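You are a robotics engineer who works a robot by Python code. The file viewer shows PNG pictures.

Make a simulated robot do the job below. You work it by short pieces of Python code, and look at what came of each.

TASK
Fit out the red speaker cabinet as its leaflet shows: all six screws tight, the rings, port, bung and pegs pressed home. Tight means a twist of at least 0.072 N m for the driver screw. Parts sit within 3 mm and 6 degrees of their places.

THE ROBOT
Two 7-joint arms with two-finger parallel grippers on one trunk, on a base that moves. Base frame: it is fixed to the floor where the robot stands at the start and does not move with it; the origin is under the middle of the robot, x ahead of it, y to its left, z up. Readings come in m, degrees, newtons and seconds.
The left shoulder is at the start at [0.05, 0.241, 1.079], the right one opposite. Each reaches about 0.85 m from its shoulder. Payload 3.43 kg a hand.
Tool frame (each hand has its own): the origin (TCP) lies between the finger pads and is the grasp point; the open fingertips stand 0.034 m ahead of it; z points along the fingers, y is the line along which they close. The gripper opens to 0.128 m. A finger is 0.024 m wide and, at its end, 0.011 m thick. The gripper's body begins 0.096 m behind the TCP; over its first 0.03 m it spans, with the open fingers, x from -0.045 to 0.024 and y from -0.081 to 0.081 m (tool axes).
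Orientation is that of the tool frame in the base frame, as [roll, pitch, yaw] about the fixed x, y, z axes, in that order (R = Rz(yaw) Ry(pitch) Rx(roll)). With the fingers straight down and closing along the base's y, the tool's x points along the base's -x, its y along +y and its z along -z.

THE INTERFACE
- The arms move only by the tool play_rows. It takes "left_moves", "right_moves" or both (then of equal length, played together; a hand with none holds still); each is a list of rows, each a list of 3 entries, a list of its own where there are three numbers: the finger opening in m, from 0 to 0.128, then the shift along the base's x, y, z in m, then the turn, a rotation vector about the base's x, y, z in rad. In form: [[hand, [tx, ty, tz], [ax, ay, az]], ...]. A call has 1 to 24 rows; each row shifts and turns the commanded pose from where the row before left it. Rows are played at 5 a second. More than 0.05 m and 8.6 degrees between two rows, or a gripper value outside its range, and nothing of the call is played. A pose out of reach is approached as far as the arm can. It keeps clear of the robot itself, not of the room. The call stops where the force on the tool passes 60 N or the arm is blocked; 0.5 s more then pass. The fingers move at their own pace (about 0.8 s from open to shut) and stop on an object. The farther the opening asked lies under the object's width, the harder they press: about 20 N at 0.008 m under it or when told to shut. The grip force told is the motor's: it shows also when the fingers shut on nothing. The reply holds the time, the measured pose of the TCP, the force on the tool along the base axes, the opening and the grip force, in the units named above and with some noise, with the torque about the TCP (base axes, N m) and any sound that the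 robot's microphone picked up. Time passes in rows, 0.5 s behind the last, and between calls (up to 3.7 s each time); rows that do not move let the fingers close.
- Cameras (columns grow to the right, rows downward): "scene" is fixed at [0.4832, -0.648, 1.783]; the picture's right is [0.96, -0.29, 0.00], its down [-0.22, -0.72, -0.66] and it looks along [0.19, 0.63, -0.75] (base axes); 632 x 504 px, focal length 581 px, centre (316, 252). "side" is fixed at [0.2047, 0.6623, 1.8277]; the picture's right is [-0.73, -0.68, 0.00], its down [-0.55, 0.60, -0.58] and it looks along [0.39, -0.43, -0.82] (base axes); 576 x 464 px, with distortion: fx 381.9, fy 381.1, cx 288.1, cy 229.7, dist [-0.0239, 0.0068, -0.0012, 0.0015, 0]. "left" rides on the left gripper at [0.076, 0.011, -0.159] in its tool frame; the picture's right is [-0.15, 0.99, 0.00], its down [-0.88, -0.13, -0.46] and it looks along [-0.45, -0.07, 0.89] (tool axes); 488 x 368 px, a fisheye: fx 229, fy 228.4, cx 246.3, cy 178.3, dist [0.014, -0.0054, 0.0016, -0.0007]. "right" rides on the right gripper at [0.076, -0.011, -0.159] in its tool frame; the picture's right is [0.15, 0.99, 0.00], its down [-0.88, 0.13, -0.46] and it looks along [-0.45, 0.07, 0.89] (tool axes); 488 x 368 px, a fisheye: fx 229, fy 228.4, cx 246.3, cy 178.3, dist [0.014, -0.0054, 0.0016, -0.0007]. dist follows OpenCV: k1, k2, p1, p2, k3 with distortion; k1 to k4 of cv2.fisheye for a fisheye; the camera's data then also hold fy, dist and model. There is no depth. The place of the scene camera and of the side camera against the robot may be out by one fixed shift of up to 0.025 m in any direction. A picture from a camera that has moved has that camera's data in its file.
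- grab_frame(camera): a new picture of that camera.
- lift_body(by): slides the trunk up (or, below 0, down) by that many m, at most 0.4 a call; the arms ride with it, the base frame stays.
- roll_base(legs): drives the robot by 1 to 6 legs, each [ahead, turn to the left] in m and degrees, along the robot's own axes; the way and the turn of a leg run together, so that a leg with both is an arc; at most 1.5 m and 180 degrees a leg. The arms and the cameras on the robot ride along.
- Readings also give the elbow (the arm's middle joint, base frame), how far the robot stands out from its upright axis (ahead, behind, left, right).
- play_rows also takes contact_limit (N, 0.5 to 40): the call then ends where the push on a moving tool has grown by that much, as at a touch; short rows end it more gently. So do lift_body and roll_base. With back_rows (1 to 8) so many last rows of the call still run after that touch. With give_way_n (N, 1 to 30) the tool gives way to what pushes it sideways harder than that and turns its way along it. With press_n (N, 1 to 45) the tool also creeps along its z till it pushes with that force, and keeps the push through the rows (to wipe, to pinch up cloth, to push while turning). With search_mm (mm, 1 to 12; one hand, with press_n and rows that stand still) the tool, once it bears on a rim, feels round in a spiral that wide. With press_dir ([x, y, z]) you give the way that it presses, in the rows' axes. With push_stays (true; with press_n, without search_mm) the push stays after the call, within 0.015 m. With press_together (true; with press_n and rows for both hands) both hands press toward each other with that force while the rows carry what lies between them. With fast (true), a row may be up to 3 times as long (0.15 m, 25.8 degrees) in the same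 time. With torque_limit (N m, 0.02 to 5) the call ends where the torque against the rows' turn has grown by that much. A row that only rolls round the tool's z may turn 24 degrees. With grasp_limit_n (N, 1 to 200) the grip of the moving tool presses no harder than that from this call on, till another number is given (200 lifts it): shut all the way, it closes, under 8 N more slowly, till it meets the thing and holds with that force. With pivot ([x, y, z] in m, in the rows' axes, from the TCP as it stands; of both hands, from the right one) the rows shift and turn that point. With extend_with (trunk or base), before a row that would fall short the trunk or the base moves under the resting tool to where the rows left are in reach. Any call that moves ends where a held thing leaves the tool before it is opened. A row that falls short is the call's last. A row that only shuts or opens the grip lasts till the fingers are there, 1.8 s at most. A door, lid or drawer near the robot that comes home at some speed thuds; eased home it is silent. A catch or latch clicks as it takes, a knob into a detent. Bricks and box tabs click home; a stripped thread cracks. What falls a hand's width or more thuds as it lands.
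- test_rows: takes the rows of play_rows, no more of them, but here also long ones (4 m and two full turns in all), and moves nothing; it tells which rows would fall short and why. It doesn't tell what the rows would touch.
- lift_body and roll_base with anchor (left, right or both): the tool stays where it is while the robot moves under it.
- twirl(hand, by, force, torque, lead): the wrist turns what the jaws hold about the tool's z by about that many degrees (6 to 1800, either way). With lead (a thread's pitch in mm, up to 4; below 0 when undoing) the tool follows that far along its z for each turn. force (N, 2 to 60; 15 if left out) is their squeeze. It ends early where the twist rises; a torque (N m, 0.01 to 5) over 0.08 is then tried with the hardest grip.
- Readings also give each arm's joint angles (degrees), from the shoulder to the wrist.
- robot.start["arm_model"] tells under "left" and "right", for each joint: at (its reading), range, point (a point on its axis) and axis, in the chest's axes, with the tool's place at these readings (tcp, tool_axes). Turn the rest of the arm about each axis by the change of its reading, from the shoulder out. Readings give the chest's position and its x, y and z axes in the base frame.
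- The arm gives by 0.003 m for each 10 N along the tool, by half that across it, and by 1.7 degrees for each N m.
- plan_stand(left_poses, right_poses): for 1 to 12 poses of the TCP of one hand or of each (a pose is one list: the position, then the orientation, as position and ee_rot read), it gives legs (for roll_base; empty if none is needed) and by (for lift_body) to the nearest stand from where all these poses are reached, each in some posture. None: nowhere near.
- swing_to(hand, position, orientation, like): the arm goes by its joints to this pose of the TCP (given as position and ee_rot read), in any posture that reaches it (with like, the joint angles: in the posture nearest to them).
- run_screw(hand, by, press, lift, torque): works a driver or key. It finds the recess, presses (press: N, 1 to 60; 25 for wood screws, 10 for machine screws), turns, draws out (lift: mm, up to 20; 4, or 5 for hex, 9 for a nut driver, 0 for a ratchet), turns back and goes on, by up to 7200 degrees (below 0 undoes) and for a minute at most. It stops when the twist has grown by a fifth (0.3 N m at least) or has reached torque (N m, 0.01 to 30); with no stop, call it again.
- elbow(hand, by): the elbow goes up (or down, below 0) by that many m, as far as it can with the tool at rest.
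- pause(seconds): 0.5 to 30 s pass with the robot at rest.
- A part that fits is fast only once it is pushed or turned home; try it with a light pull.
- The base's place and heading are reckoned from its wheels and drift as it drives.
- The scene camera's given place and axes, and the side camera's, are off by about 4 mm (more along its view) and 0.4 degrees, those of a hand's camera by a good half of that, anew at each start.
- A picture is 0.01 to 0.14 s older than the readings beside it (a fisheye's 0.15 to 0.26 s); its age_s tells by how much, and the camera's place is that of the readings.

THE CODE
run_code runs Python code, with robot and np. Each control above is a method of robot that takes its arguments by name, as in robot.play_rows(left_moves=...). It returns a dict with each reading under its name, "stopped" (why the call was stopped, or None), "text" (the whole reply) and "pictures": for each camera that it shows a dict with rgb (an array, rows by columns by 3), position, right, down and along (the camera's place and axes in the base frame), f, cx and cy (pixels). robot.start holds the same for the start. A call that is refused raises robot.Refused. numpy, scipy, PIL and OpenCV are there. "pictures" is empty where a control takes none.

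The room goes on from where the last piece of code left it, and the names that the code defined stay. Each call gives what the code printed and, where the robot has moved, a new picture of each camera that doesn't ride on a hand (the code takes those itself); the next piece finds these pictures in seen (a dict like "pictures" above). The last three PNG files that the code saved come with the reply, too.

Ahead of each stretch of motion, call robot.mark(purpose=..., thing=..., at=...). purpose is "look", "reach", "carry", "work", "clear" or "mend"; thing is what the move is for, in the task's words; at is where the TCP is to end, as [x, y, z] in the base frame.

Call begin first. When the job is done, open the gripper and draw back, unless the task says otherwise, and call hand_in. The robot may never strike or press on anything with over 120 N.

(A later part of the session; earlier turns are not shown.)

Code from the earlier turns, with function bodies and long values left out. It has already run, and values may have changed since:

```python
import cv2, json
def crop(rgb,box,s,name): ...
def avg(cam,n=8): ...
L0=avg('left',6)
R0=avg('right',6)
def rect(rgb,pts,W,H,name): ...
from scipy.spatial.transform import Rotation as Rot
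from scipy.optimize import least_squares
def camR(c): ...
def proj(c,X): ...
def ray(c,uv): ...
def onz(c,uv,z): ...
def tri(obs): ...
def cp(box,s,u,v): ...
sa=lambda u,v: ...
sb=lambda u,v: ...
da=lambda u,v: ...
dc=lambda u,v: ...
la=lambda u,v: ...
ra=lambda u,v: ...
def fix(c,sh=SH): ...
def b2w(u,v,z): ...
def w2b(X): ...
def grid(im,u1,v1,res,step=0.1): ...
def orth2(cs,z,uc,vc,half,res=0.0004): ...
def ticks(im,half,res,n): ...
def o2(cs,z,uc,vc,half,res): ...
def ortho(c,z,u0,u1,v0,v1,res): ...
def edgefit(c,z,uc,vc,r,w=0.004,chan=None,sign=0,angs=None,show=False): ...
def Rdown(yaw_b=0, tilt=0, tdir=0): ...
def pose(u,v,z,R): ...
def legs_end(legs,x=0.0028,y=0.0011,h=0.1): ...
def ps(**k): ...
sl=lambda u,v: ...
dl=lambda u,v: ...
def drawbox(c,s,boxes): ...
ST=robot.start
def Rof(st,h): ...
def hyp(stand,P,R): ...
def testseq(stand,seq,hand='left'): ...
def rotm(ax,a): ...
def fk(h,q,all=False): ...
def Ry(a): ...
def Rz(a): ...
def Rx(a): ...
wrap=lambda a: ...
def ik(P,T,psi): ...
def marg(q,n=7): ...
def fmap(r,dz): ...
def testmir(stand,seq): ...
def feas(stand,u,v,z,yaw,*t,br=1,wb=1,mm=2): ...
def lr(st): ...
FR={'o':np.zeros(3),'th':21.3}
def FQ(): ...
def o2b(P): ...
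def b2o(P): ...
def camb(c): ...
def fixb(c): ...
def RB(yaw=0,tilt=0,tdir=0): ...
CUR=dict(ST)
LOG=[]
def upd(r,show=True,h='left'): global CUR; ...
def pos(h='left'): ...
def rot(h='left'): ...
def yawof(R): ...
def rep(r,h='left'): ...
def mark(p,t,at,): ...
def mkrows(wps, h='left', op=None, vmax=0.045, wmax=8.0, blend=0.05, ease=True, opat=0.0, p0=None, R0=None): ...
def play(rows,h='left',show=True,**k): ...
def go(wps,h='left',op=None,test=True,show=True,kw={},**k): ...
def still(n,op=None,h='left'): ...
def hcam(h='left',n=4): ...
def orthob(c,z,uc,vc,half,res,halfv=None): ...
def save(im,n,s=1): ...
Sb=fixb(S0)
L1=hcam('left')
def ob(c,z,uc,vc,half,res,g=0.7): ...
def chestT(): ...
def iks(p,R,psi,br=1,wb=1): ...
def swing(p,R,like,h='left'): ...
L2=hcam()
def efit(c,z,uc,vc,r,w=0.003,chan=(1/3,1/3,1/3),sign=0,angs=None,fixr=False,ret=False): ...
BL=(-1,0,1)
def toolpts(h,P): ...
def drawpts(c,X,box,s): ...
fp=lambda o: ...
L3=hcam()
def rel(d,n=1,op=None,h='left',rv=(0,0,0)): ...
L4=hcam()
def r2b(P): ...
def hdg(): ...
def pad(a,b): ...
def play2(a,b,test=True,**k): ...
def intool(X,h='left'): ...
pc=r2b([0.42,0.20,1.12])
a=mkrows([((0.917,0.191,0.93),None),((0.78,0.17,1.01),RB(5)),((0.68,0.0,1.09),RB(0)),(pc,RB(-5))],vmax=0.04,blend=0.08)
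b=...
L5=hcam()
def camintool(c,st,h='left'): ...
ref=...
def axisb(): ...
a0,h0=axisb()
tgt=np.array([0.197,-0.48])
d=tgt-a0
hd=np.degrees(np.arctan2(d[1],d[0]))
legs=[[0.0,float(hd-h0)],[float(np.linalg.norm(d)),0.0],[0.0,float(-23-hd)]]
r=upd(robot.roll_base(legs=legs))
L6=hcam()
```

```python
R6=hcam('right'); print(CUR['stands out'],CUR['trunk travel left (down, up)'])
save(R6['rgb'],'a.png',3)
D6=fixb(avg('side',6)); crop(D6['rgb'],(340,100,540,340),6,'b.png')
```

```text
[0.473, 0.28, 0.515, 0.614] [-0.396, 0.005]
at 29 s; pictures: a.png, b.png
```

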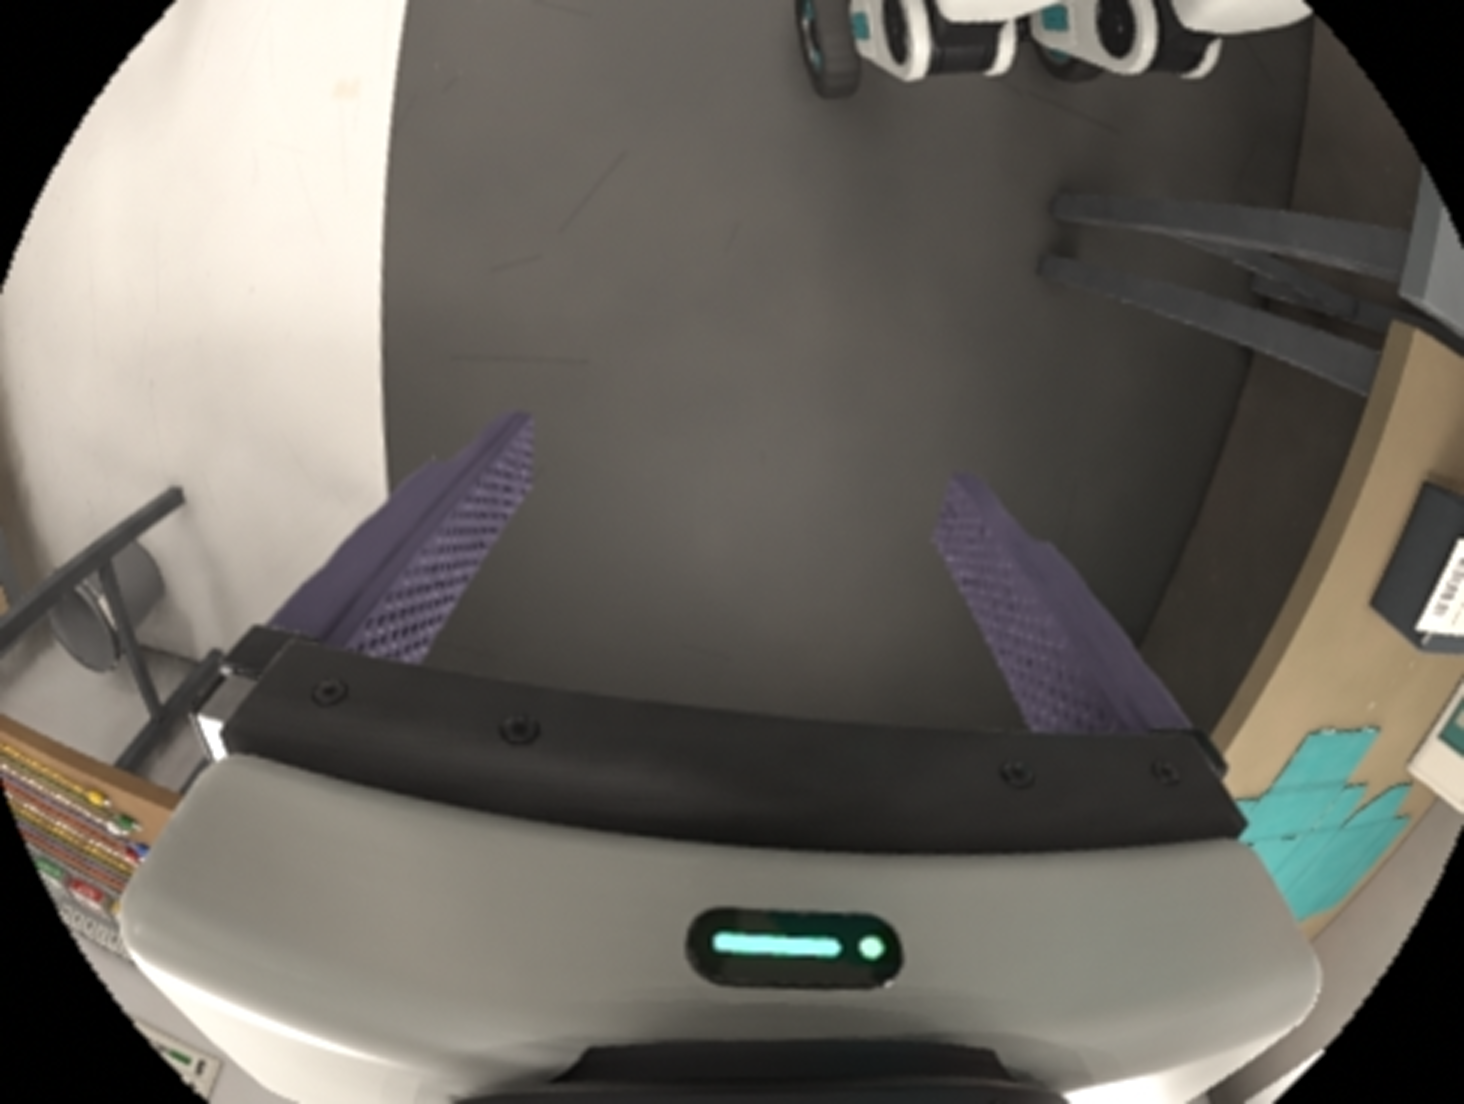

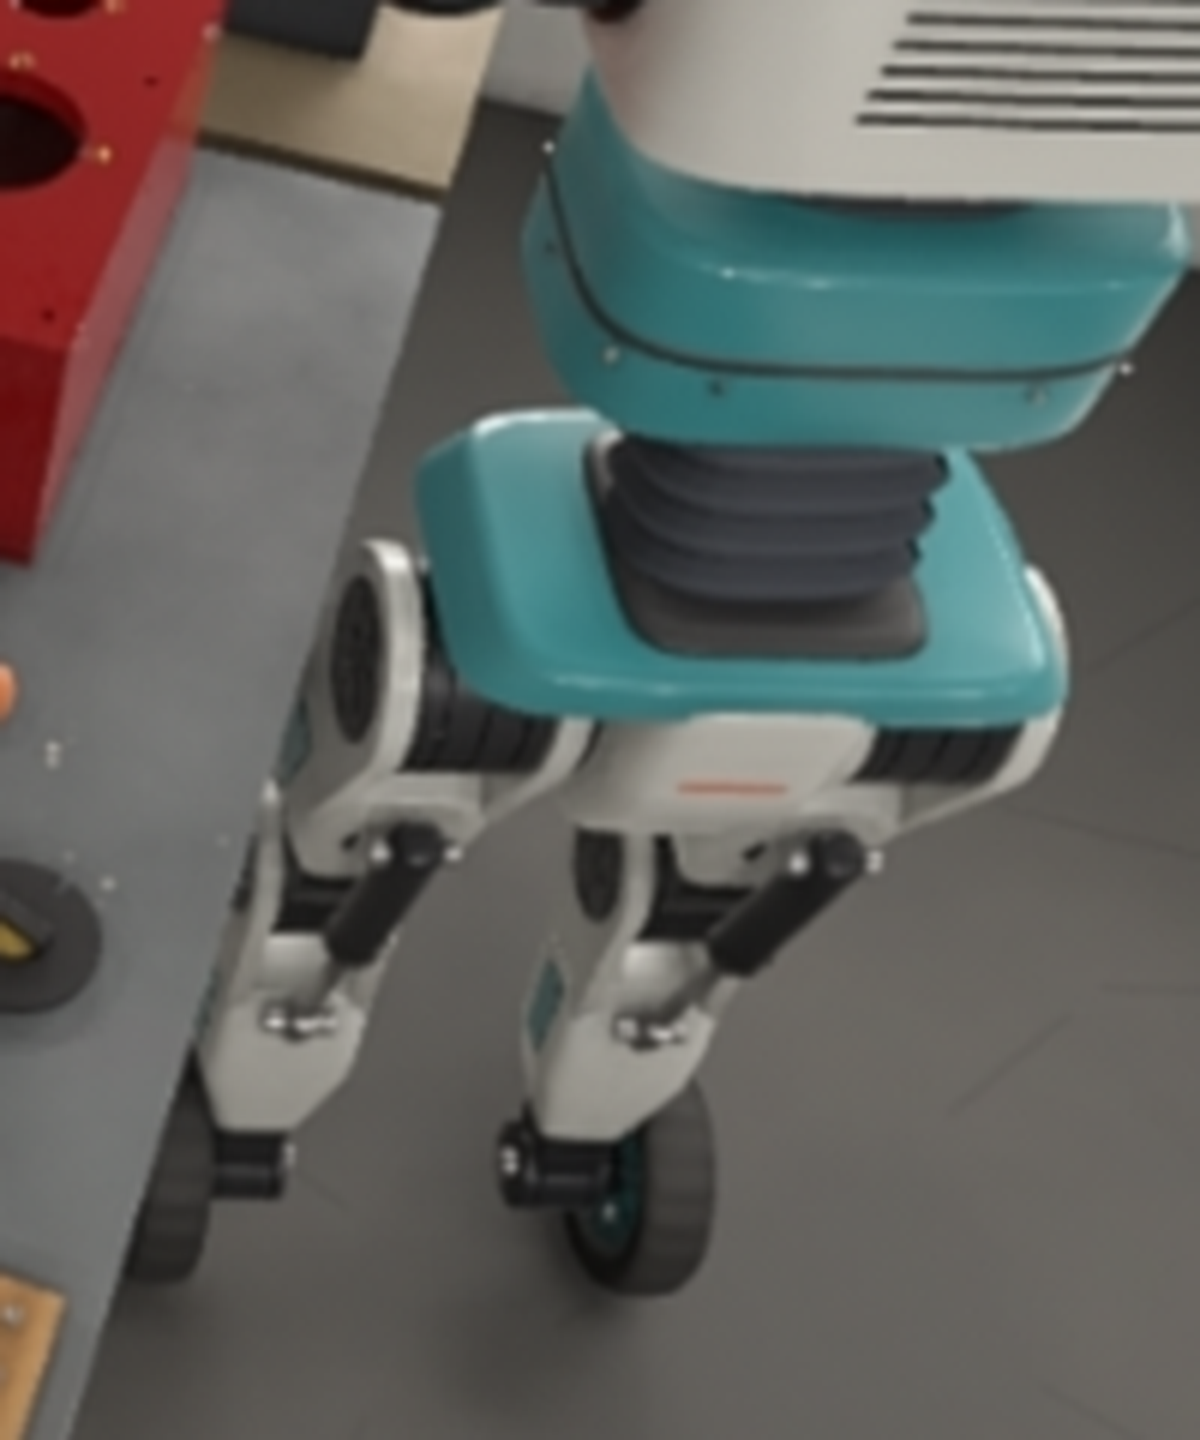

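```python
CAB={'h1':(0.5733,-0.3627),'h2':(0.7203,-0.3627),'h3':(0.5733,-0.5673),'h4':(0.7203,-0.5673),'h5':(0.5733,-0.6727),'h6':(0.7203,-0.6727),
'wn':(0.5833,-0.4960),'wl':(0.6468,-0.4325),'wf':(0.7103,-0.4960),'wr':(0.6468,-0.5595),'tn':(0.6102,-0.629),'tf':(0.6834,-0.629)}
ZC=0.992
def spot(c,uv,z,kind,w=0.008):
    res=0.0001; im=orthob(c,z,uv[0],uv[1],w,res).astype(float); n=im.shape[0]
    yy,xx=np.mgrid[:n,:n]
    if kind=='h': g=-im[...,0]; g=cv2.GaussianBlur(g,(0,0),12); 
    else:
        g=cv2.GaussianBlur(im[...,1]-im[...,2]*0.5,(0,0),25)
    y,x=np.unravel_index(np.argmax(g),g.shape)
    for it in range(4):
        rr=np.hypot(yy-y,xx-x)
        if kind=='h': bg=np.median(im[...,0][(rr>45)&(rr<60)]); wt=np.clip(bg-im[...,0],0,None); wt=np.clip(wt/np.max(wt[rr<45]),0.2,0.8)-0.2; wt*=rr<48
        else:
            G_=im[...,1]; bg=np.median(G_[(rr>55)&(rr<70)]); wt=np.clip((G_-bg)/(np.max(G_[rr<50])-bg),0.15,0.5)-0.15; wt=np.where(rr<25,0.35,wt); wt*=rr<60
        y=(wt*yy).sum()/wt.sum(); x=(wt*xx).sum()/wt.sum()
    return np.array([uv[0]+w-y*res,uv[1]+w-x*res])
def spots(c,keys,off=(0,0),w=0.008,z=None):
    out={}
    for k in keys:
        try: out[k]=spot(c,np.array(CAB[k])+off,ZC if z is None else z,'h' if k[0]=='h' else 'b',w)
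        except Exception as e: pass
    return out
save(grid(orthob(L6,ZC,0.65,-0.55,0.11,0.0004,0.2),0.76,-0.35,0.0004,0.05),'a.png')
print('leg feet',onz(R6,[(1058/3,195/3),(1055/3,218/3),(1042/3,258/3),(1040/3,275/3)],0))
print('leg top',onz(R6,[(1405/3,232/3),(1400/3,277/3)],0.7))
for z in (0.42,0.46,0.5): print('knees',z,onz(R6,[(915/3,80/3),(1000/3,75/3),(1135/3,73/3),(1205/3,78/3)],z)[:,:2].ravel())
```

```text
leg feet [[ 0.427  -0.6815  0.    ]
 [ 0.4284 -0.7235  0.    ]
 [ 0.4168 -0.7997  0.    ]
 [ 0.419  -0.8306  0.    ]]
leg top [[ 0.4811 -0.6701  0.7   ]
 [ 0.4865 -0.7135  0.7   ]]
knees 0.42 [ 0.0513 -0.6359  0.1434 -0.6079  0.3081 -0.5544  0.4083 -0.5241]
knees 0.46 [ 0.0422 -0.6452  0.1294 -0.6187  0.2852 -0.568   0.38   -0.5394]
knees 0.5 [ 0.0332 -0.6544  0.1154 -0.6294  0.2624 -0.5816  0.3518 -0.5546]
at 29 s; pictures: a.png
```

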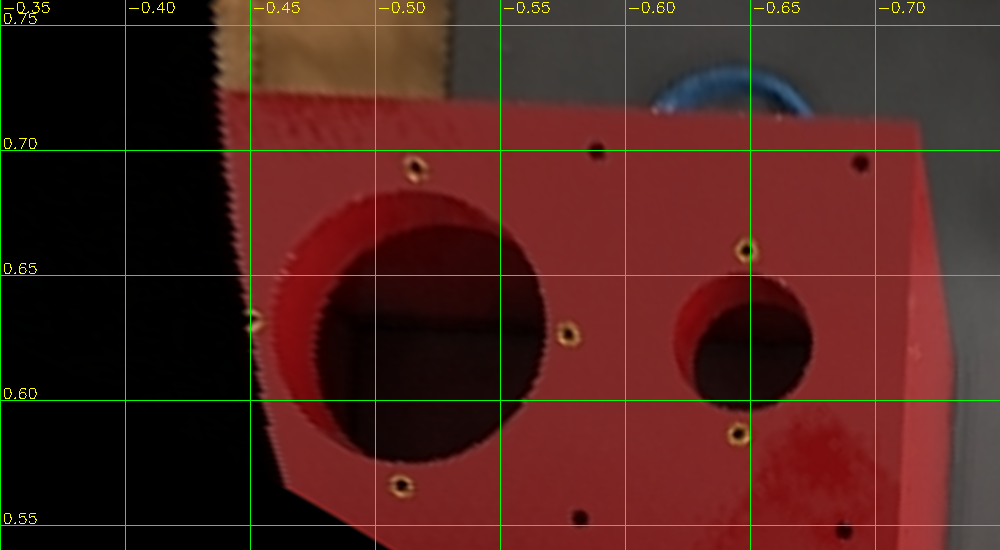

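```python
def rigid(A,B):  # A->B in 2D
    A=np.array(A);B=np.array(B); a=A.mean(0);b=B.mean(0); H=(A-a).T@(B-b)
    th=np.arctan2(H[0,1]-H[1,0],H[0,0]+H[1,1]); R=Rz(th)[:2,:2]; t=b-R@a
    return th,t,(A@R.T+t-B)
def register(true,obs):
    th,t,res=rigid(true,obs)   # obs = R true + t
    FR['o']=b2o([t[0],t[1],0]); FR['th']+=np.degrees(th); print('reg',np.degrees(th),t,'res mm',np.round(res*1000,1).tolist(),FR)
def rawcam(c):  # bench -> odom
    d=dict(c); d['position']=b2o(c['position'])
    for k in('right','down','along'): d[k]=FQ().apply(np.array(c[k]))
    return d
L6r=rawcam(L6); R6r=rawcam(R6)
px=lambda x,y:(0.76-y*0.0004,-0.35-x*0.0004)
gs={'h3':px(580,518),'h4':px(597,151),'h5':px(844,530),'h6':px(861,163),'wn':px(401,486),'wf':px(416,168),'wr':px(568,333),'tn':px(738,434),'tf':px(746,250)}
obs={k:spot(L6,v,ZC,'h' if k[0]=='h' else 'b') for k,v in gs.items()}
register([CAB[k] for k in obs],list(obs.values()))
L6=camb(L6r); R6=camb(R6r); print(axisb())
print('leg feet',onz(R6,[(1058/3,195/3),(1055/3,218/3),(1042/3,258/3),(1040/3,275/3)],0))
print('leg top',onz(R6,[(1405/3,232/3),(1400/3,277/3)],0.72))
for z in (0.44,): print('knees',z,onz(R6,[(915/3,80/3),(1000/3,75/3),(1135/3,73/3),(1205/3,78/3)],z)[:,:2].ravel())
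print('table corner',onz(L6,[(657/3,120/3)],0.82))
```

```text
reg -2.60248574942222 [0.0057 0.0109] res mm [[-0.1, 0.2], [-0.2, 0.1], [0.1, 0.3], [-0.1, 0.4], [0.1, -0.6], [-0.3, -0.8], [0.2, 0.0], [0.4, 0.3], [-0.0, 0.2]] {'o': array([0.0013, 0.0123, 0.    ]), 'th': np.float64(18.697514250577782)}
(array([ 0.2001, -0.476 ]), np.float64(-69.99751425057778))
leg feet [[ 0.4523 -0.6726  0.    ]
 [ 0.4556 -0.7145  0.    ]
 [ 0.4475 -0.7912  0.    ]
 [ 0.4511 -0.8219  0.    ]]
leg top [[ 0.4802 -0.6659  0.72  ]
 [ 0.4873 -0.7071  0.72  ]]
knees 0.44 [ 0.0706 -0.649   0.1589 -0.6177  0.3166 -0.5583  0.4127 -0.5245]
table corner [[ 0.3966 -0.7361  0.82  ]]
at 29 s; pictures: none, as the robot has not moved
```

```python
def b2r(P):
    x,y,hd=CUR['robot x, y, heading']; return Rot.from_euler('z',-hd,degrees=True).apply(b2o(P)-[x,y,0])
d6=lambda u,v:cp((340,100),6,u,v)
for z in (0.70,0.75,0.8,0.85):
    print(z,'pelvis rear',b2r(onz(D6,[d6(490,700),d6(1065,700)],z))[:,:2].ravel(),'front-left',b2r(onz(D6,[d6(418,470)],z))[:,:2].ravel(),onz(D6,[d6(418,470)],z)[0,:2],'hips',b2r(onz(D6,[d6(345,640),d6(1065,650)],z))[:,:2].ravel(),onz(D6,[d6(345,640),d6(368,540)],z)[:,:2].ravel())
print('wheels',b2r(onz(D6,[d6(130,1270),d6(715,1200)],0.08)))
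```

```text
0.7 pelvis rear [ 0.0004  0.083   0.0092 -0.2746] front-left [0.1931 0.097 ] [ 0.3573 -0.6243] hips [ 0.0459  0.166   0.0492 -0.2874] [ 0.3718 -0.4624  0.3756 -0.5506]
0.75 pelvis rear [-0.0384  0.104  -0.03   -0.2377] front-left [0.1457 0.1173] [ 0.3602 -0.5729] hips [ 0.0051  0.1833  0.0082 -0.2499] [ 0.3741 -0.4181  0.3777 -0.5024]
0.8 pelvis rear [-0.0772  0.125  -0.0692 -0.2008] front-left [0.0984 0.1377] [ 0.3631 -0.5214] hips [-0.0357  0.2006 -0.0327 -0.2124] [ 0.3764 -0.3738  0.3798 -0.4542]
0.85 pelvis rear [-0.116   0.146  -0.1084 -0.1638] front-left [0.051 0.158] [ 0.3661 -0.4699] hips [-0.0766  0.2179 -0.0737 -0.1749] [ 0.3787 -0.3296  0.3819 -0.406 ]
wheels [[-0.1113  0.2174  0.08  ]
 [-0.0385 -0.2724  0.08  ]]
at 29 s; pictures: none, as the robot has not moved
```

```python
Rcs=[]; 
for c,t in [(camb(L0),0.0)]: pass
PC={'left':np.array([0.0747,0.0136,-0.159]),'right':np.array([0.076,-0.011,-0.159])}
RC={'left':Rot.from_rotvec(np.radians([0.0,-0.17,-0.02]))*ref,'right':Rof(ST,'right').inv()*Rot.from_matrix(camR(R0))}
TP={}
def toolfrom(c,h):
    R=Rot.from_matrix(camR(c))*RC[h].inv(); return c['position']-R.apply(PC[h]),R
def refresh(h):
    TP[h]=robot.grab_frame(camera=h)['pictures'][h]
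def pos(h='left'): return toolfrom(camb(TP[h]),h)[0]
def rot(h='left'): return toolfrom(camb(TP[h]),h)[1]
def upd(r,show=True,h='left'):
    for k,v in r.items():
        if k!='pictures': CUR[k]=v
    LOG.append({k:v for k,v in r.items() if k!='pictures'})
    for hh in('left','right'):
        if hh in r.get('pictures',{}): TP[hh]=r['pictures'][hh]
        else: refresh(hh)
    if show: rep(r,h)
    return r
refresh('left'); refresh('right'); print(r['pictures'].keys(),pos(),o2b(CUR['left_position']),yawof(rot()))
def tcam(c,h='left'):   # camera in tool frame, with picture
    d=dict(c); M=RC[h].as_matrix(); d['position']=PC[h].copy(); d['right'],d['down'],d['along']=M.T; return d
def tfit(c,zt,x,y,r,**k): return efit(tcam(c),zt,x,y,r,**k)
print(tfit(L6,0.0285,0,0,0.0325,chan=BL,sign=-1,angs=np.r_[-60:60:3,120:240:3]))
TW=np.array([0.6468,-0.629]); WF=np.array([0.6468,-0.496]); PT=np.array([0.6468,-0.3805])
mark('carry','small gasket',(*TW,1.045))
r=go([((0.63,-0.655,1.09),RB(0)),((*TW,1.045),RB(0))],vmax=0.035)
if r:
    r=upd(robot.pause(seconds=0.5),False)
    L7=hcam(); save(L7['rgb'],'a.png',3); save(ob(L7,ZC,*TW,0.06,0.00012),'b.png')
```

```text
dict_keys([]) [ 0.5268 -0.804   1.1198] [ 0.5293 -0.8026  1.1195] [ -0.165    0.2271 -39.4299]
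[-0.0001 -0.0002  0.0326  0.0987 80.    ]
t 31.7 stop: None | p [ 0.6465 -0.63    1.0447] rpy [-0.  -0.1 -0.1] open 0.0633 grip 11.2 F [-0.  -0.1  0.3] M [-0.003 -0.009 -0.04 ] 
   q [104.2, 92.2, -91.2, 132.6, -81.7, 99.8, -68.9] elb [ 0.74 -0.34  1.23] chest [ 0.1979 -0.4783  1.2244]
   * left joints allow a turn about the tool's z of : [100.0, -240.0]
   * stops so far : 1
at 32 s; pictures: scene, side, a.png, b.png
```

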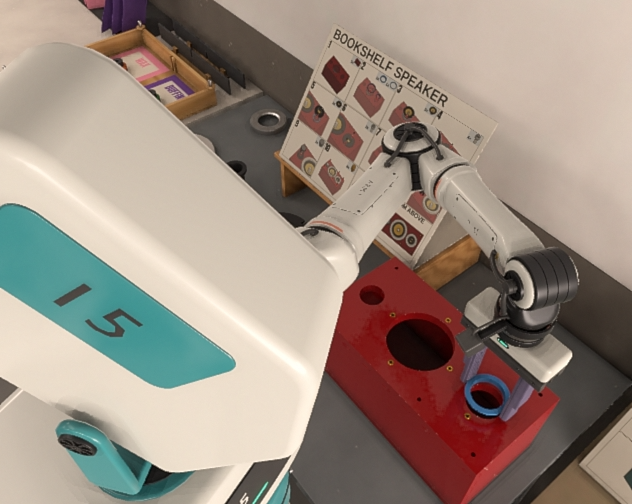

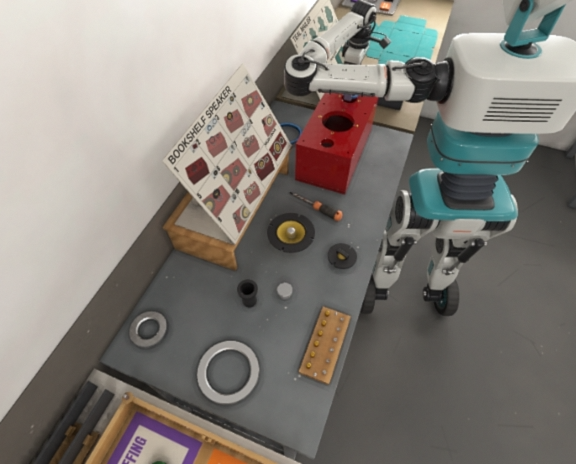

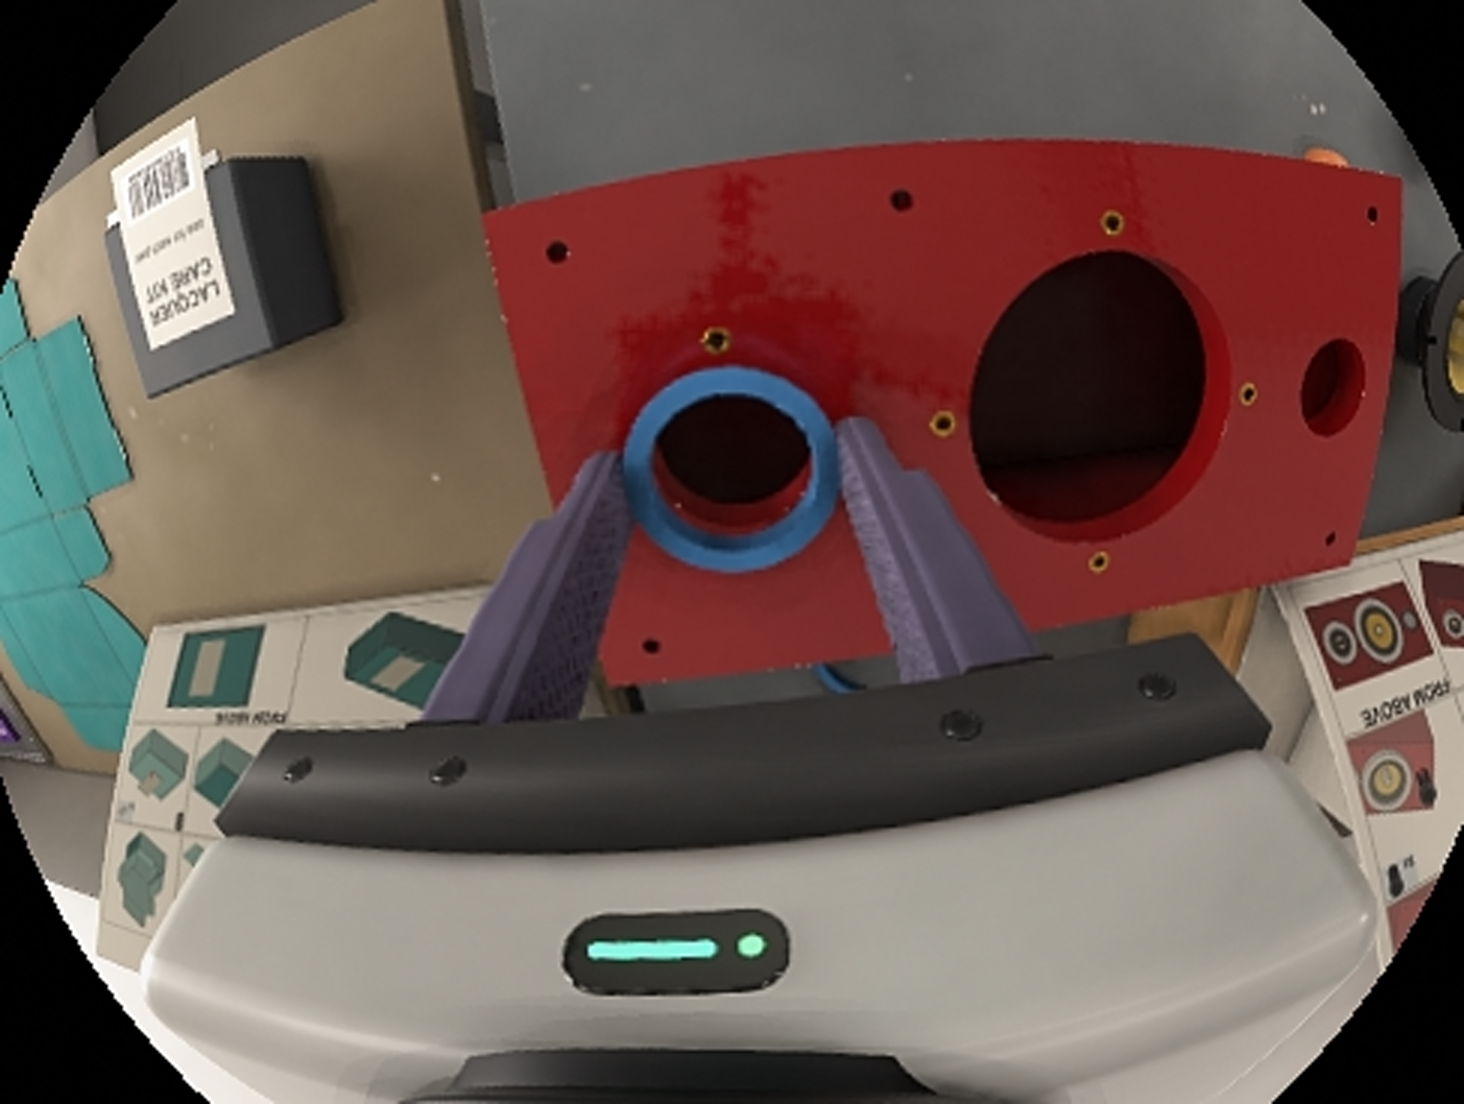

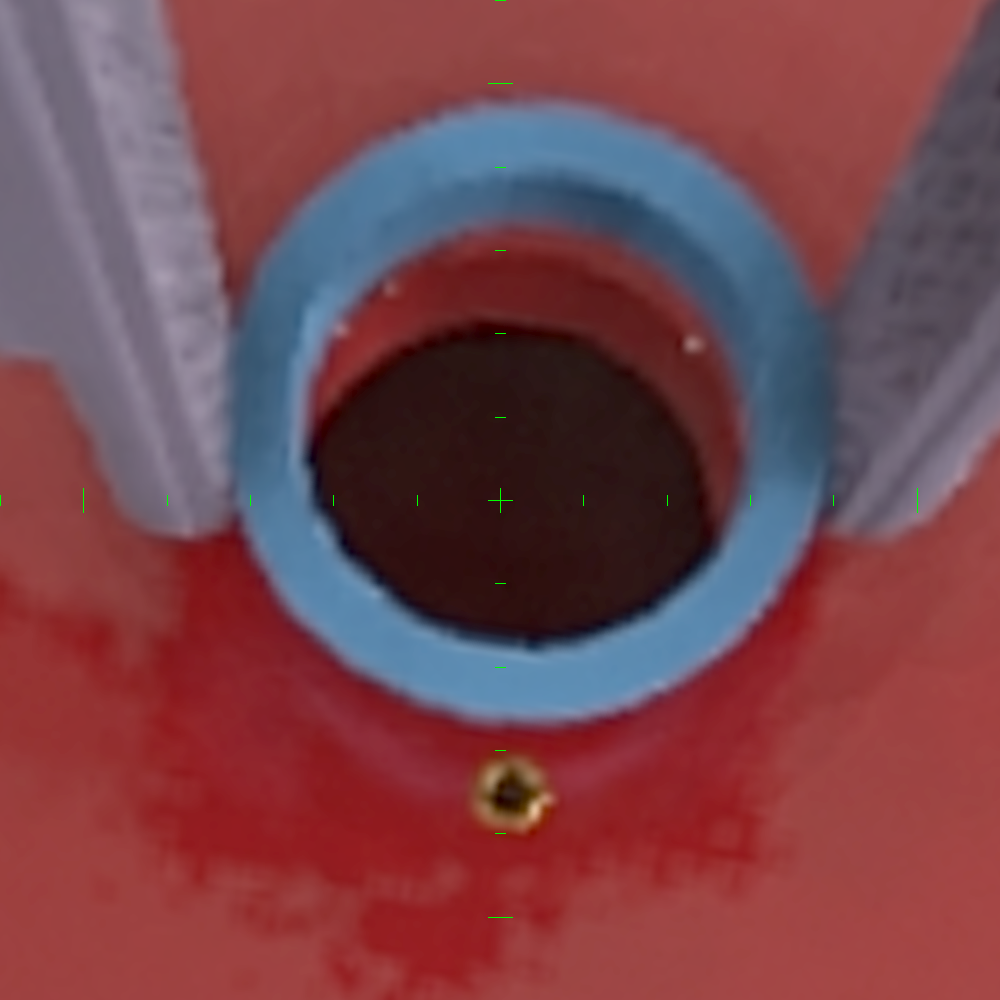

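```python
def cabfit(c,keys,fitz=True,show=True,w=0.008):
    o=spots(c,keys,w=w); ks=list(o); uv=np.array([proj(c,[*o[k],ZC])[0] for k in ks]); T=np.array([CAB[k] for k in ks]); c0=np.array([0.6468,-0.52])
    def f(q):
        X=(T-c0)@Rz(q[2])[:2,:2].T+c0+q[:2]; return (proj(c,np.c_[X,np.full(len(X),ZC+(q[3] if fitz else 0))])-uv).ravel()
    s=least_squares(f,np.zeros(4),loss='soft_l1',f_scale=0.2); q=s.x
    if show: print('cab du,dv mm',np.round(q[:2]*1000,2),'deg',round(np.degrees(q[2]),3),'dz',round(q[3]*1000,2),{k:np.round(e,2).tolist() for k,e in zip(ks,s.fun.reshape(-1,2))})
    m=lambda p:(np.array(p)-c0)@Rz(q[2])[:2,:2].T+c0+q[:2]
    return m,q,dict(zip(ks,uv))
OBS=[]
m,q,uv=cabfit(L7,['h1','h2','h3','h5','h6','wn','wl','wf','wr','tn']); OBS.append(('A',rawcam(L7),uv)); print(m(TW))
m6,q6,uv=cabfit(L6,['h3','h4','h5','h6','wn','wf','wr','tn','tf']); OBS.append(('A',rawcam(L6),uv))
print(efit(L7,ZC+q[3],*m(WF),0.054,chan=(0,1,0),sign=1))
g=tfit(L7,0.0285,0,0,0.0325,chan=BL,sign=-1,angs=np.r_[-60:60:3,120:240:3]); print(g, toolpts('left',[g[0],g[1],0.036]))
```

```text
cab du,dv mm [ 1.35 -1.13] deg 0.174 dz 0.38 {'h1': [0.08, -0.01], 'h2': [0.15, 0.12], 'h3': [0.04, -0.08], 'h5': [-0.06, -0.05], 'h6': [0.02, -0.03], 'wn': [-0.21, -0.05], 'wl': [-0.11, 0.03], 'wf': [-0.02, 0.04], 'wr': [-0.09, -0.13], 'tn': [0.43, 0.49]}
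[ 0.6485 -0.6301]
cab du,dv mm [-0.55 -0.53] deg 0.014 dz 0.9 {'h3': [-0.08, -0.27], 'h4': [0.04, -0.03], 'h5': [-0.06, -0.08], 'h6': [0.07, 0.0], 'wn': [-0.15, 0.05], 'wf': [-0.17, 0.17], 'wr': [0.08, 0.05], 'tn': [0.17, 0.12], 'tf': [0.05, 0.0]}
[ 0.6481 -0.497   0.0544  0.1464 89.    ]
[-0.0001 -0.0002  0.0327  0.0989 80.    ] [ 0.6475 -0.6306  1.0089]
at 32 s; pictures: none, as the robot has not moved
```

```python
mark('carry','small gasket',(0.6485,-0.6301,1.026))
r=play(rel((0.001,0.0005,-0.012),3)+rel((0,0,-0.011),11),contact_limit=3)
L8=hcam(); save(ob(L8,ZC,*m(TW),0.06,0.00012),'b.png')
print(tfit(L8,0.0285,0,0,0.0325,chan=BL,sign=-1,angs=np.r_[-60:60:3,120:240:3]))
m8,q8,uv=cabfit(L8,['h1','h2','h3','h5','h6','wn','wl','wf','wr']); print(m8(TW))
```

```text
t 35.6 stop: stopped in row 14 (left hand): the force on the tool changed by as much as was asked; the commanded pose now lies on the row's line, as far along as the tool got | p [ 0.6491 -0.6285  1.0236] rpy [-0.  -0.1 -0.1] open 0.0633 grip 11.7 F [0.7 0.5 0.2] M [ 0.003 -0.022 -0.01 ] 
   q [101.4, 93.2, -93.0, 132.9, -84.9, 96.5, -69.9] elb [ 0.73 -0.34  1.23] chest [ 0.198  -0.4784  1.2243]
   * left joints allow a turn about the tool's z of : [100.0, -240.0]
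   * stops so far : 1
   * stopped in row 14 (left hand) : the force on the tool changed by as much as was asked; the commanded pose now lies on the row's line, as far along as the tool got
[-0.0001 -0.0002  0.0327  0.0993 80.    ]
cab du,dv mm [1.34 0.17] deg 0.114 dz 0.03 {'h1': [0.03, -0.02], 'h2': [0.11, -0.05], 'h3': [0.09, 0.03], 'h5': [-0.18, -0.18], 'h6': [0.24, 0.07], 'wn': [-0.08, 0.19], 'wl': [-0.07, -0.0], 'wf': [-0.18, 0.02], 'wr': [0.03, -0.06]}
[ 0.6484 -0.6288]
at 36 s; pictures: scene, side, b.png
```

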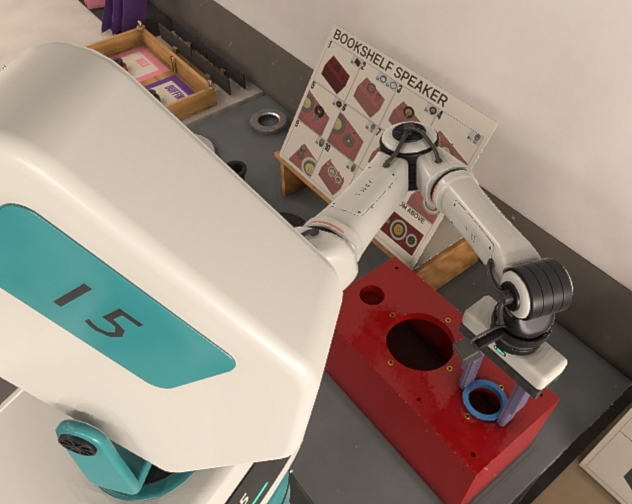

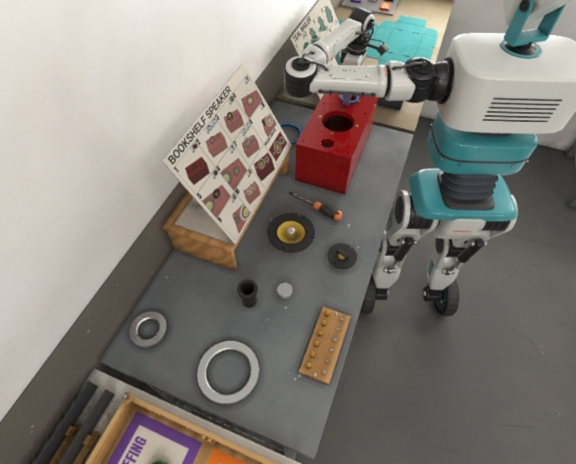

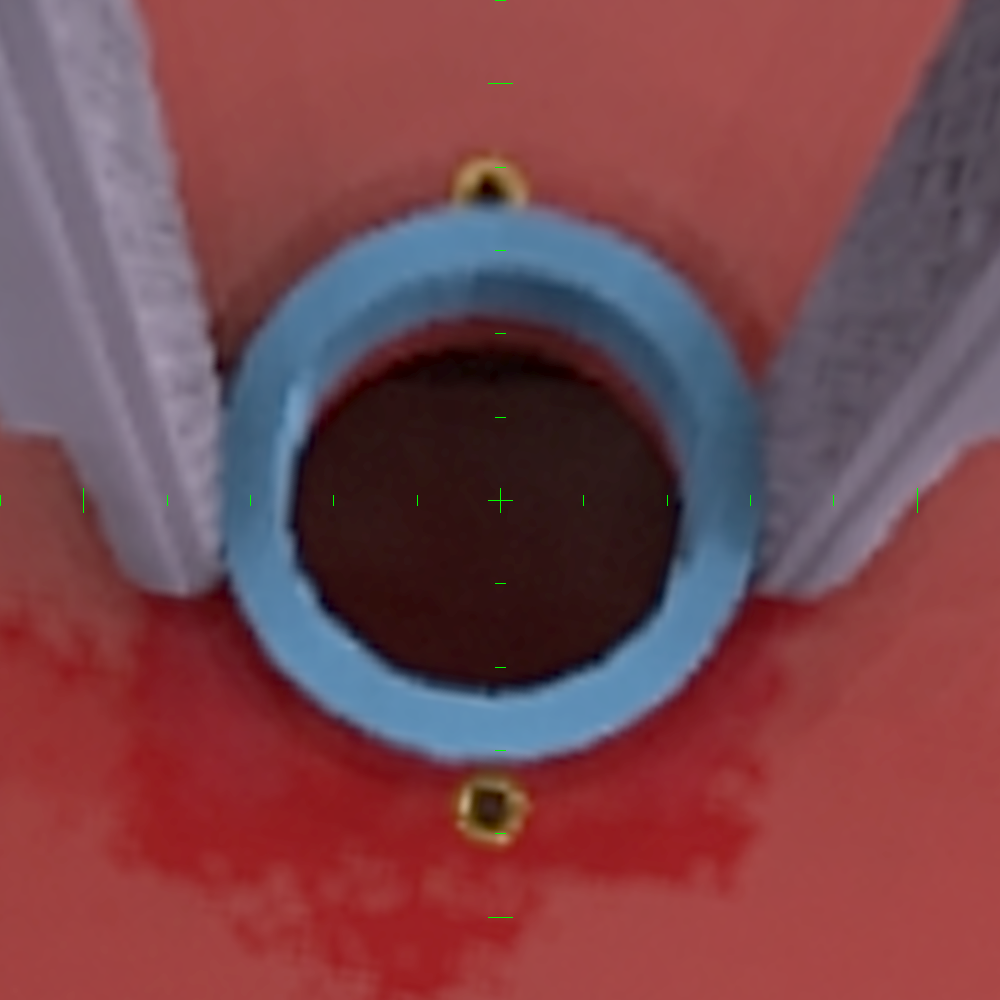

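```python
print(o2b(CUR['left_position']))
mark('clear','small gasket',(0.649,-0.629,1.042))
r=play(rel((0,0,0.0005),1,op=0.078)+still(1,op=0.078)+rel((0,0,0.018),3,op=0.078)+still(1,op=0.078))
L9=hcam(); m9,q9,uv=cabfit(L9,['h1','h2','h3','h5','h6','wn','wl','wf','wr','tn']); OBS.append(('A',rawcam(L9),uv)); print(m9(TW))
save(ob(L9,ZC+q9[3],*m9(TW),0.06,0.00012),'b.png')
for z in (0.994,0.997,1.0): print(z,efit(L9,z+q9[3],*m9(TW),0.0325,chan=BL,sign=-1,angs=np.r_[-70:70:3,110:250:3]))
```

```text
[ 0.6502 -0.6282  1.0235]
t 37.4 stop: None | p [ 0.6485 -0.6292  1.0432] rpy [-0.  -0.1 -0.1] open 0.078 grip 0.1 F [-0.6  0.1 -0.4] M [ 0.006  0.019 -0.01 ] 
   q [102.9, 92.6, -90.4, 132.4, -82.1, 99.6, -69.6] elb [ 0.74 -0.34  1.23] chest [ 0.1979 -0.4783  1.2244]
   * left joints allow a turn about the tool's z of : [100.0, -240.0]
   * stops so far : 1
cab du,dv mm [ 0.83 -0.84] deg 0.097 dz 3.67 {'h1': [-0.16, -0.03], 'h2': [0.06, 0.12], 'h3': [0.12, -0.05], 'h5': [-0.37, -0.01], 'h6': [0.12, 0.43], 'wn': [-0.19, -0.05], 'wl': [-0.36, 0.02], 'wf': [-0.03, 0.1], 'wr': [0.07, 0.04], 'tn': [0.64, -1.63]}
[ 0.6478 -0.6298]
0.994 [ 0.6473 -0.6294  0.0319  0.0524 94.    ]
0.997 [ 0.6462 -0.6292  0.0315  0.0523 94.    ]
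1.0 [ 0.6451 -0.629   0.031   0.0526 94.    ]
at 37 s; pictures: scene, side, b.png
```

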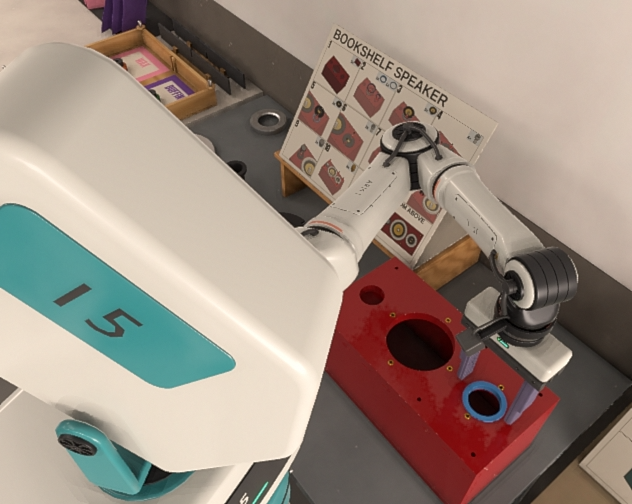

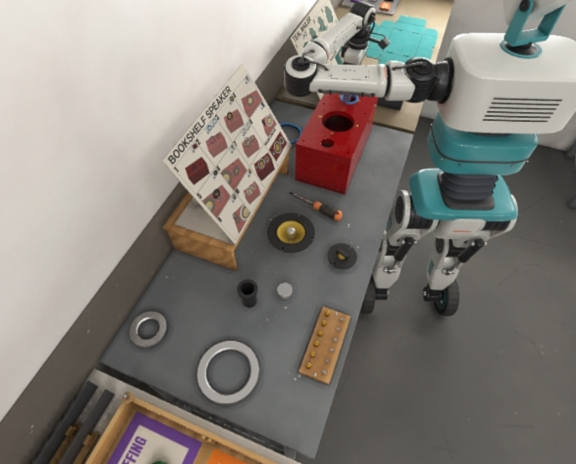

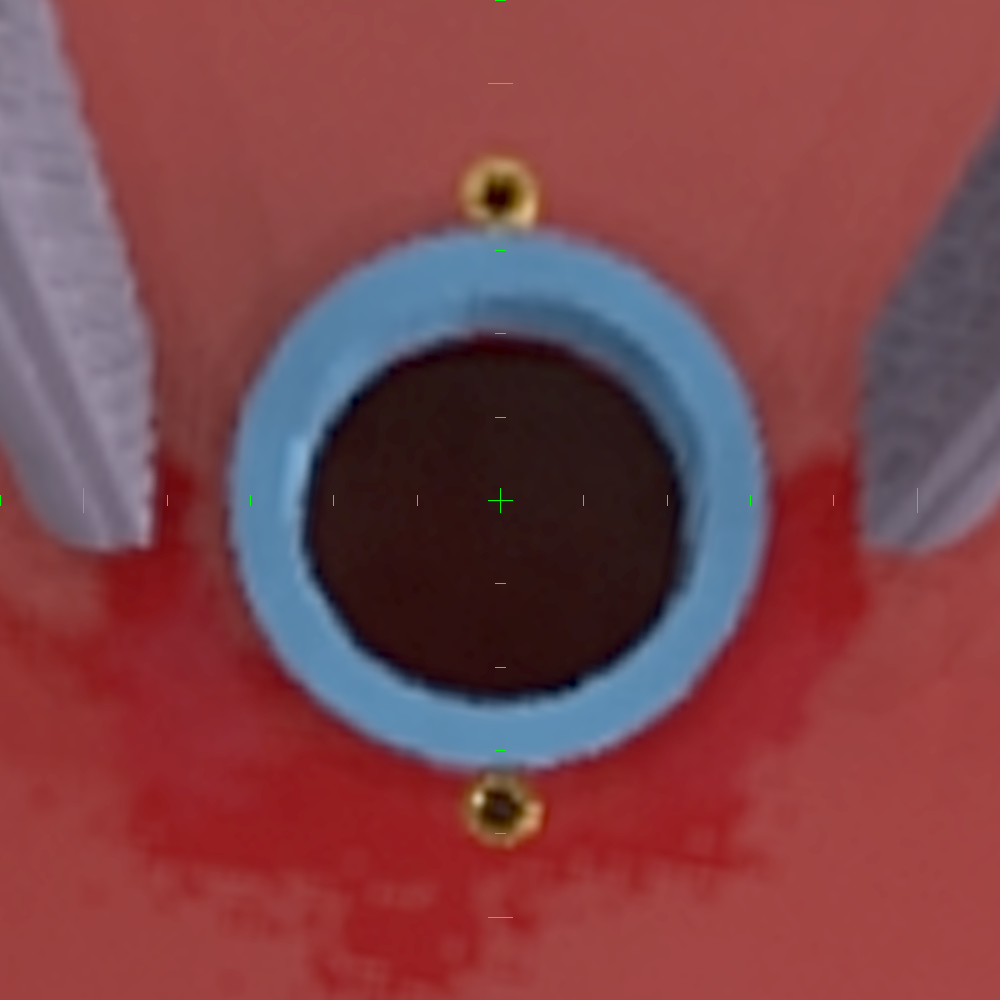

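```python
L9b=hcam(); m9,q9,uv=cabfit(L9b,['h1','h2','h3','h5','h6','wn','wl','wf','wr','tf']); print(L9b['position'],L9b['age_s'])
r=upd(robot.pause(seconds=0.5))
L9b=hcam(); m9,q9,uv=cabfit(L9b,['h1','h2','h3','h5','h6','wn','wl','wf','wr','tf']); print(L9b['position'],L9b['age_s']); OBS[-1]=('A',rawcam(L9b),uv)
for z in (0.993,0.994,0.995): print(z,efit(L9b,z+q9[3],*m9(TW),0.0325,chan=BL,sign=-1,angs=np.r_[-70:70:3,110:250:3]),m9(TW))
for z in (0.826,0.829,0.832): print(z,efit(Sb,z,0.857,-0.553,0.059,chan=BL,sign=-1,angs=np.r_[-85:85:3],w=0.004))
```

```text
cab du,dv mm [ 0.79 -0.78] deg 0.056 dz 3.53 {'h1': [-0.18, 0.03], 'h2': [-0.02, 0.14], 'h3': [0.21, -0.13], 'h5': [-0.24, -0.2], 'h6': [0.11, 0.26], 'wn': [-0.17, -0.08], 'wl': [-0.39, 0.0], 'wf': [-0.06, 0.02], 'wr': [0.08, -0.06], 'tf': [0.45, 0.2]}
[ 0.5735 -0.6155  1.2021] 0.182
t 37.9 stop: None | p [ 0.6485 -0.6292  1.0428] rpy [ 0.  -0.1 -0.1] open 0.078 grip 0.0 F [ 0.3  0.9 -0.1] M [ 0.006 -0.013  0.03 ] 
   q [102.9, 92.6, -90.4, 132.3, -82.1, 99.5, -69.6] elb [ 0.73 -0.34  1.23] chest [ 0.198  -0.4784  1.2244]
   * left_mean force : [0.11, -0.34, 0.22]
   * right_mean force : [-0.04, -0.07, -0.06]
   * stops so far : 1
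cab du,dv mm [ 0.8  -0.73] deg 0.052 dz 1.15 {'h1': [-0.11, -0.11], 'h2': [-0.01, 0.06], 'h3': [0.19, -0.07], 'h5': [-0.0, -0.11], 'h6': [-0.12, 0.13], 'wn': [-0.21, 0.09], 'wl': [-0.31, -0.0], 'wf': [0.03, 0.04], 'wr': [0.2, -0.29], 'tf': [0.08, 1.14]}
[ 0.5736 -0.6156  1.2017] 0.194
0.993 [ 0.6477 -0.6295  0.0321  0.075  94.    ] [ 0.6477 -0.6297]
0.994 [ 0.6473 -0.6294  0.032   0.0555 94.    ] [ 0.6477 -0.6297]
0.995 [ 0.647  -0.6293  0.0318  0.0941 94.    ] [ 0.6477 -0.6297]
0.826 [ 0.8583 -0.5506  0.0593  0.0571 57.    ]
0.829 [ 0.8562 -0.5514  0.0591  0.0538 57.    ]
0.832 [ 0.8542 -0.5522  0.0589  0.0544 57.    ]
at 38 s; pictures: scene, side
```

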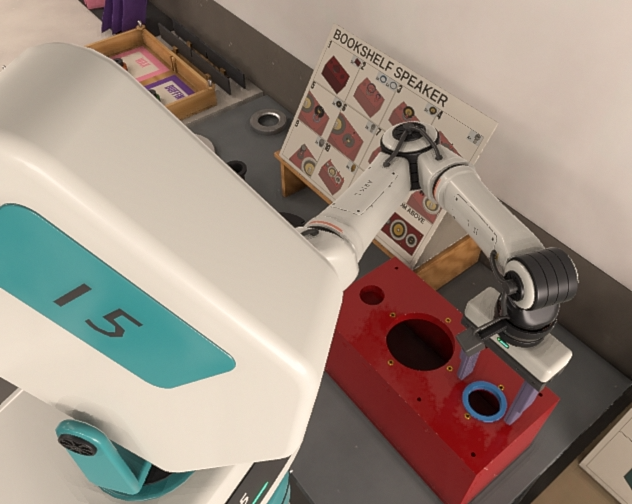

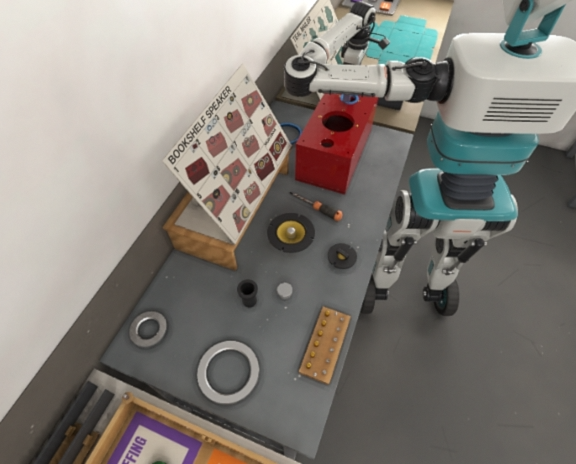

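```python
def settle(h='left',show=False,n=4):
    upd(robot.pause(seconds=0.5),show,h); return hcam(h,n)
mark('reach','large gasket',(0.857,-0.551,0.93))
r=go([((0.67,-0.62,1.075),None),((0.85,-0.555,1.06),RB(0)),((0.857,-0.551,0.94),RB(0))],op=0.128,vmax=0.04,blend=0.06)
if r:
    La=settle(); save(La['rgb'],'a.png',3)
    for z in (0.829,0.832): print(z,efit(La,z,0.857,-0.551,0.059,chan=BL,sign=-1,w=0.005))
```

```text
t 40.3 stop: None | p [ 0.8585 -0.5511  0.94  ] rpy [0.1 0.1 0.2] open 0.1277 grip 0.1 F [ 0.   0.4 -0.1] M [-0.003 -0.041  0.01 ] 
   q [93.2, 103.3, -100.8, 97.0, -91.6, 82.6, -115.8] elb [ 0.71 -0.29  1.21] chest [ 0.1964 -0.4789  1.222 ]
   * left joints allow a turn about the tool's z of : [50.0, -280.0]
   * stops so far : 1
0.829 [ 0.8576 -0.5526  0.0594  0.0969 90.    ]
0.832 [ 0.8568 -0.5525  0.0587  0.0956 90.    ]
at 41 s; pictures: scene, side, a.png
```

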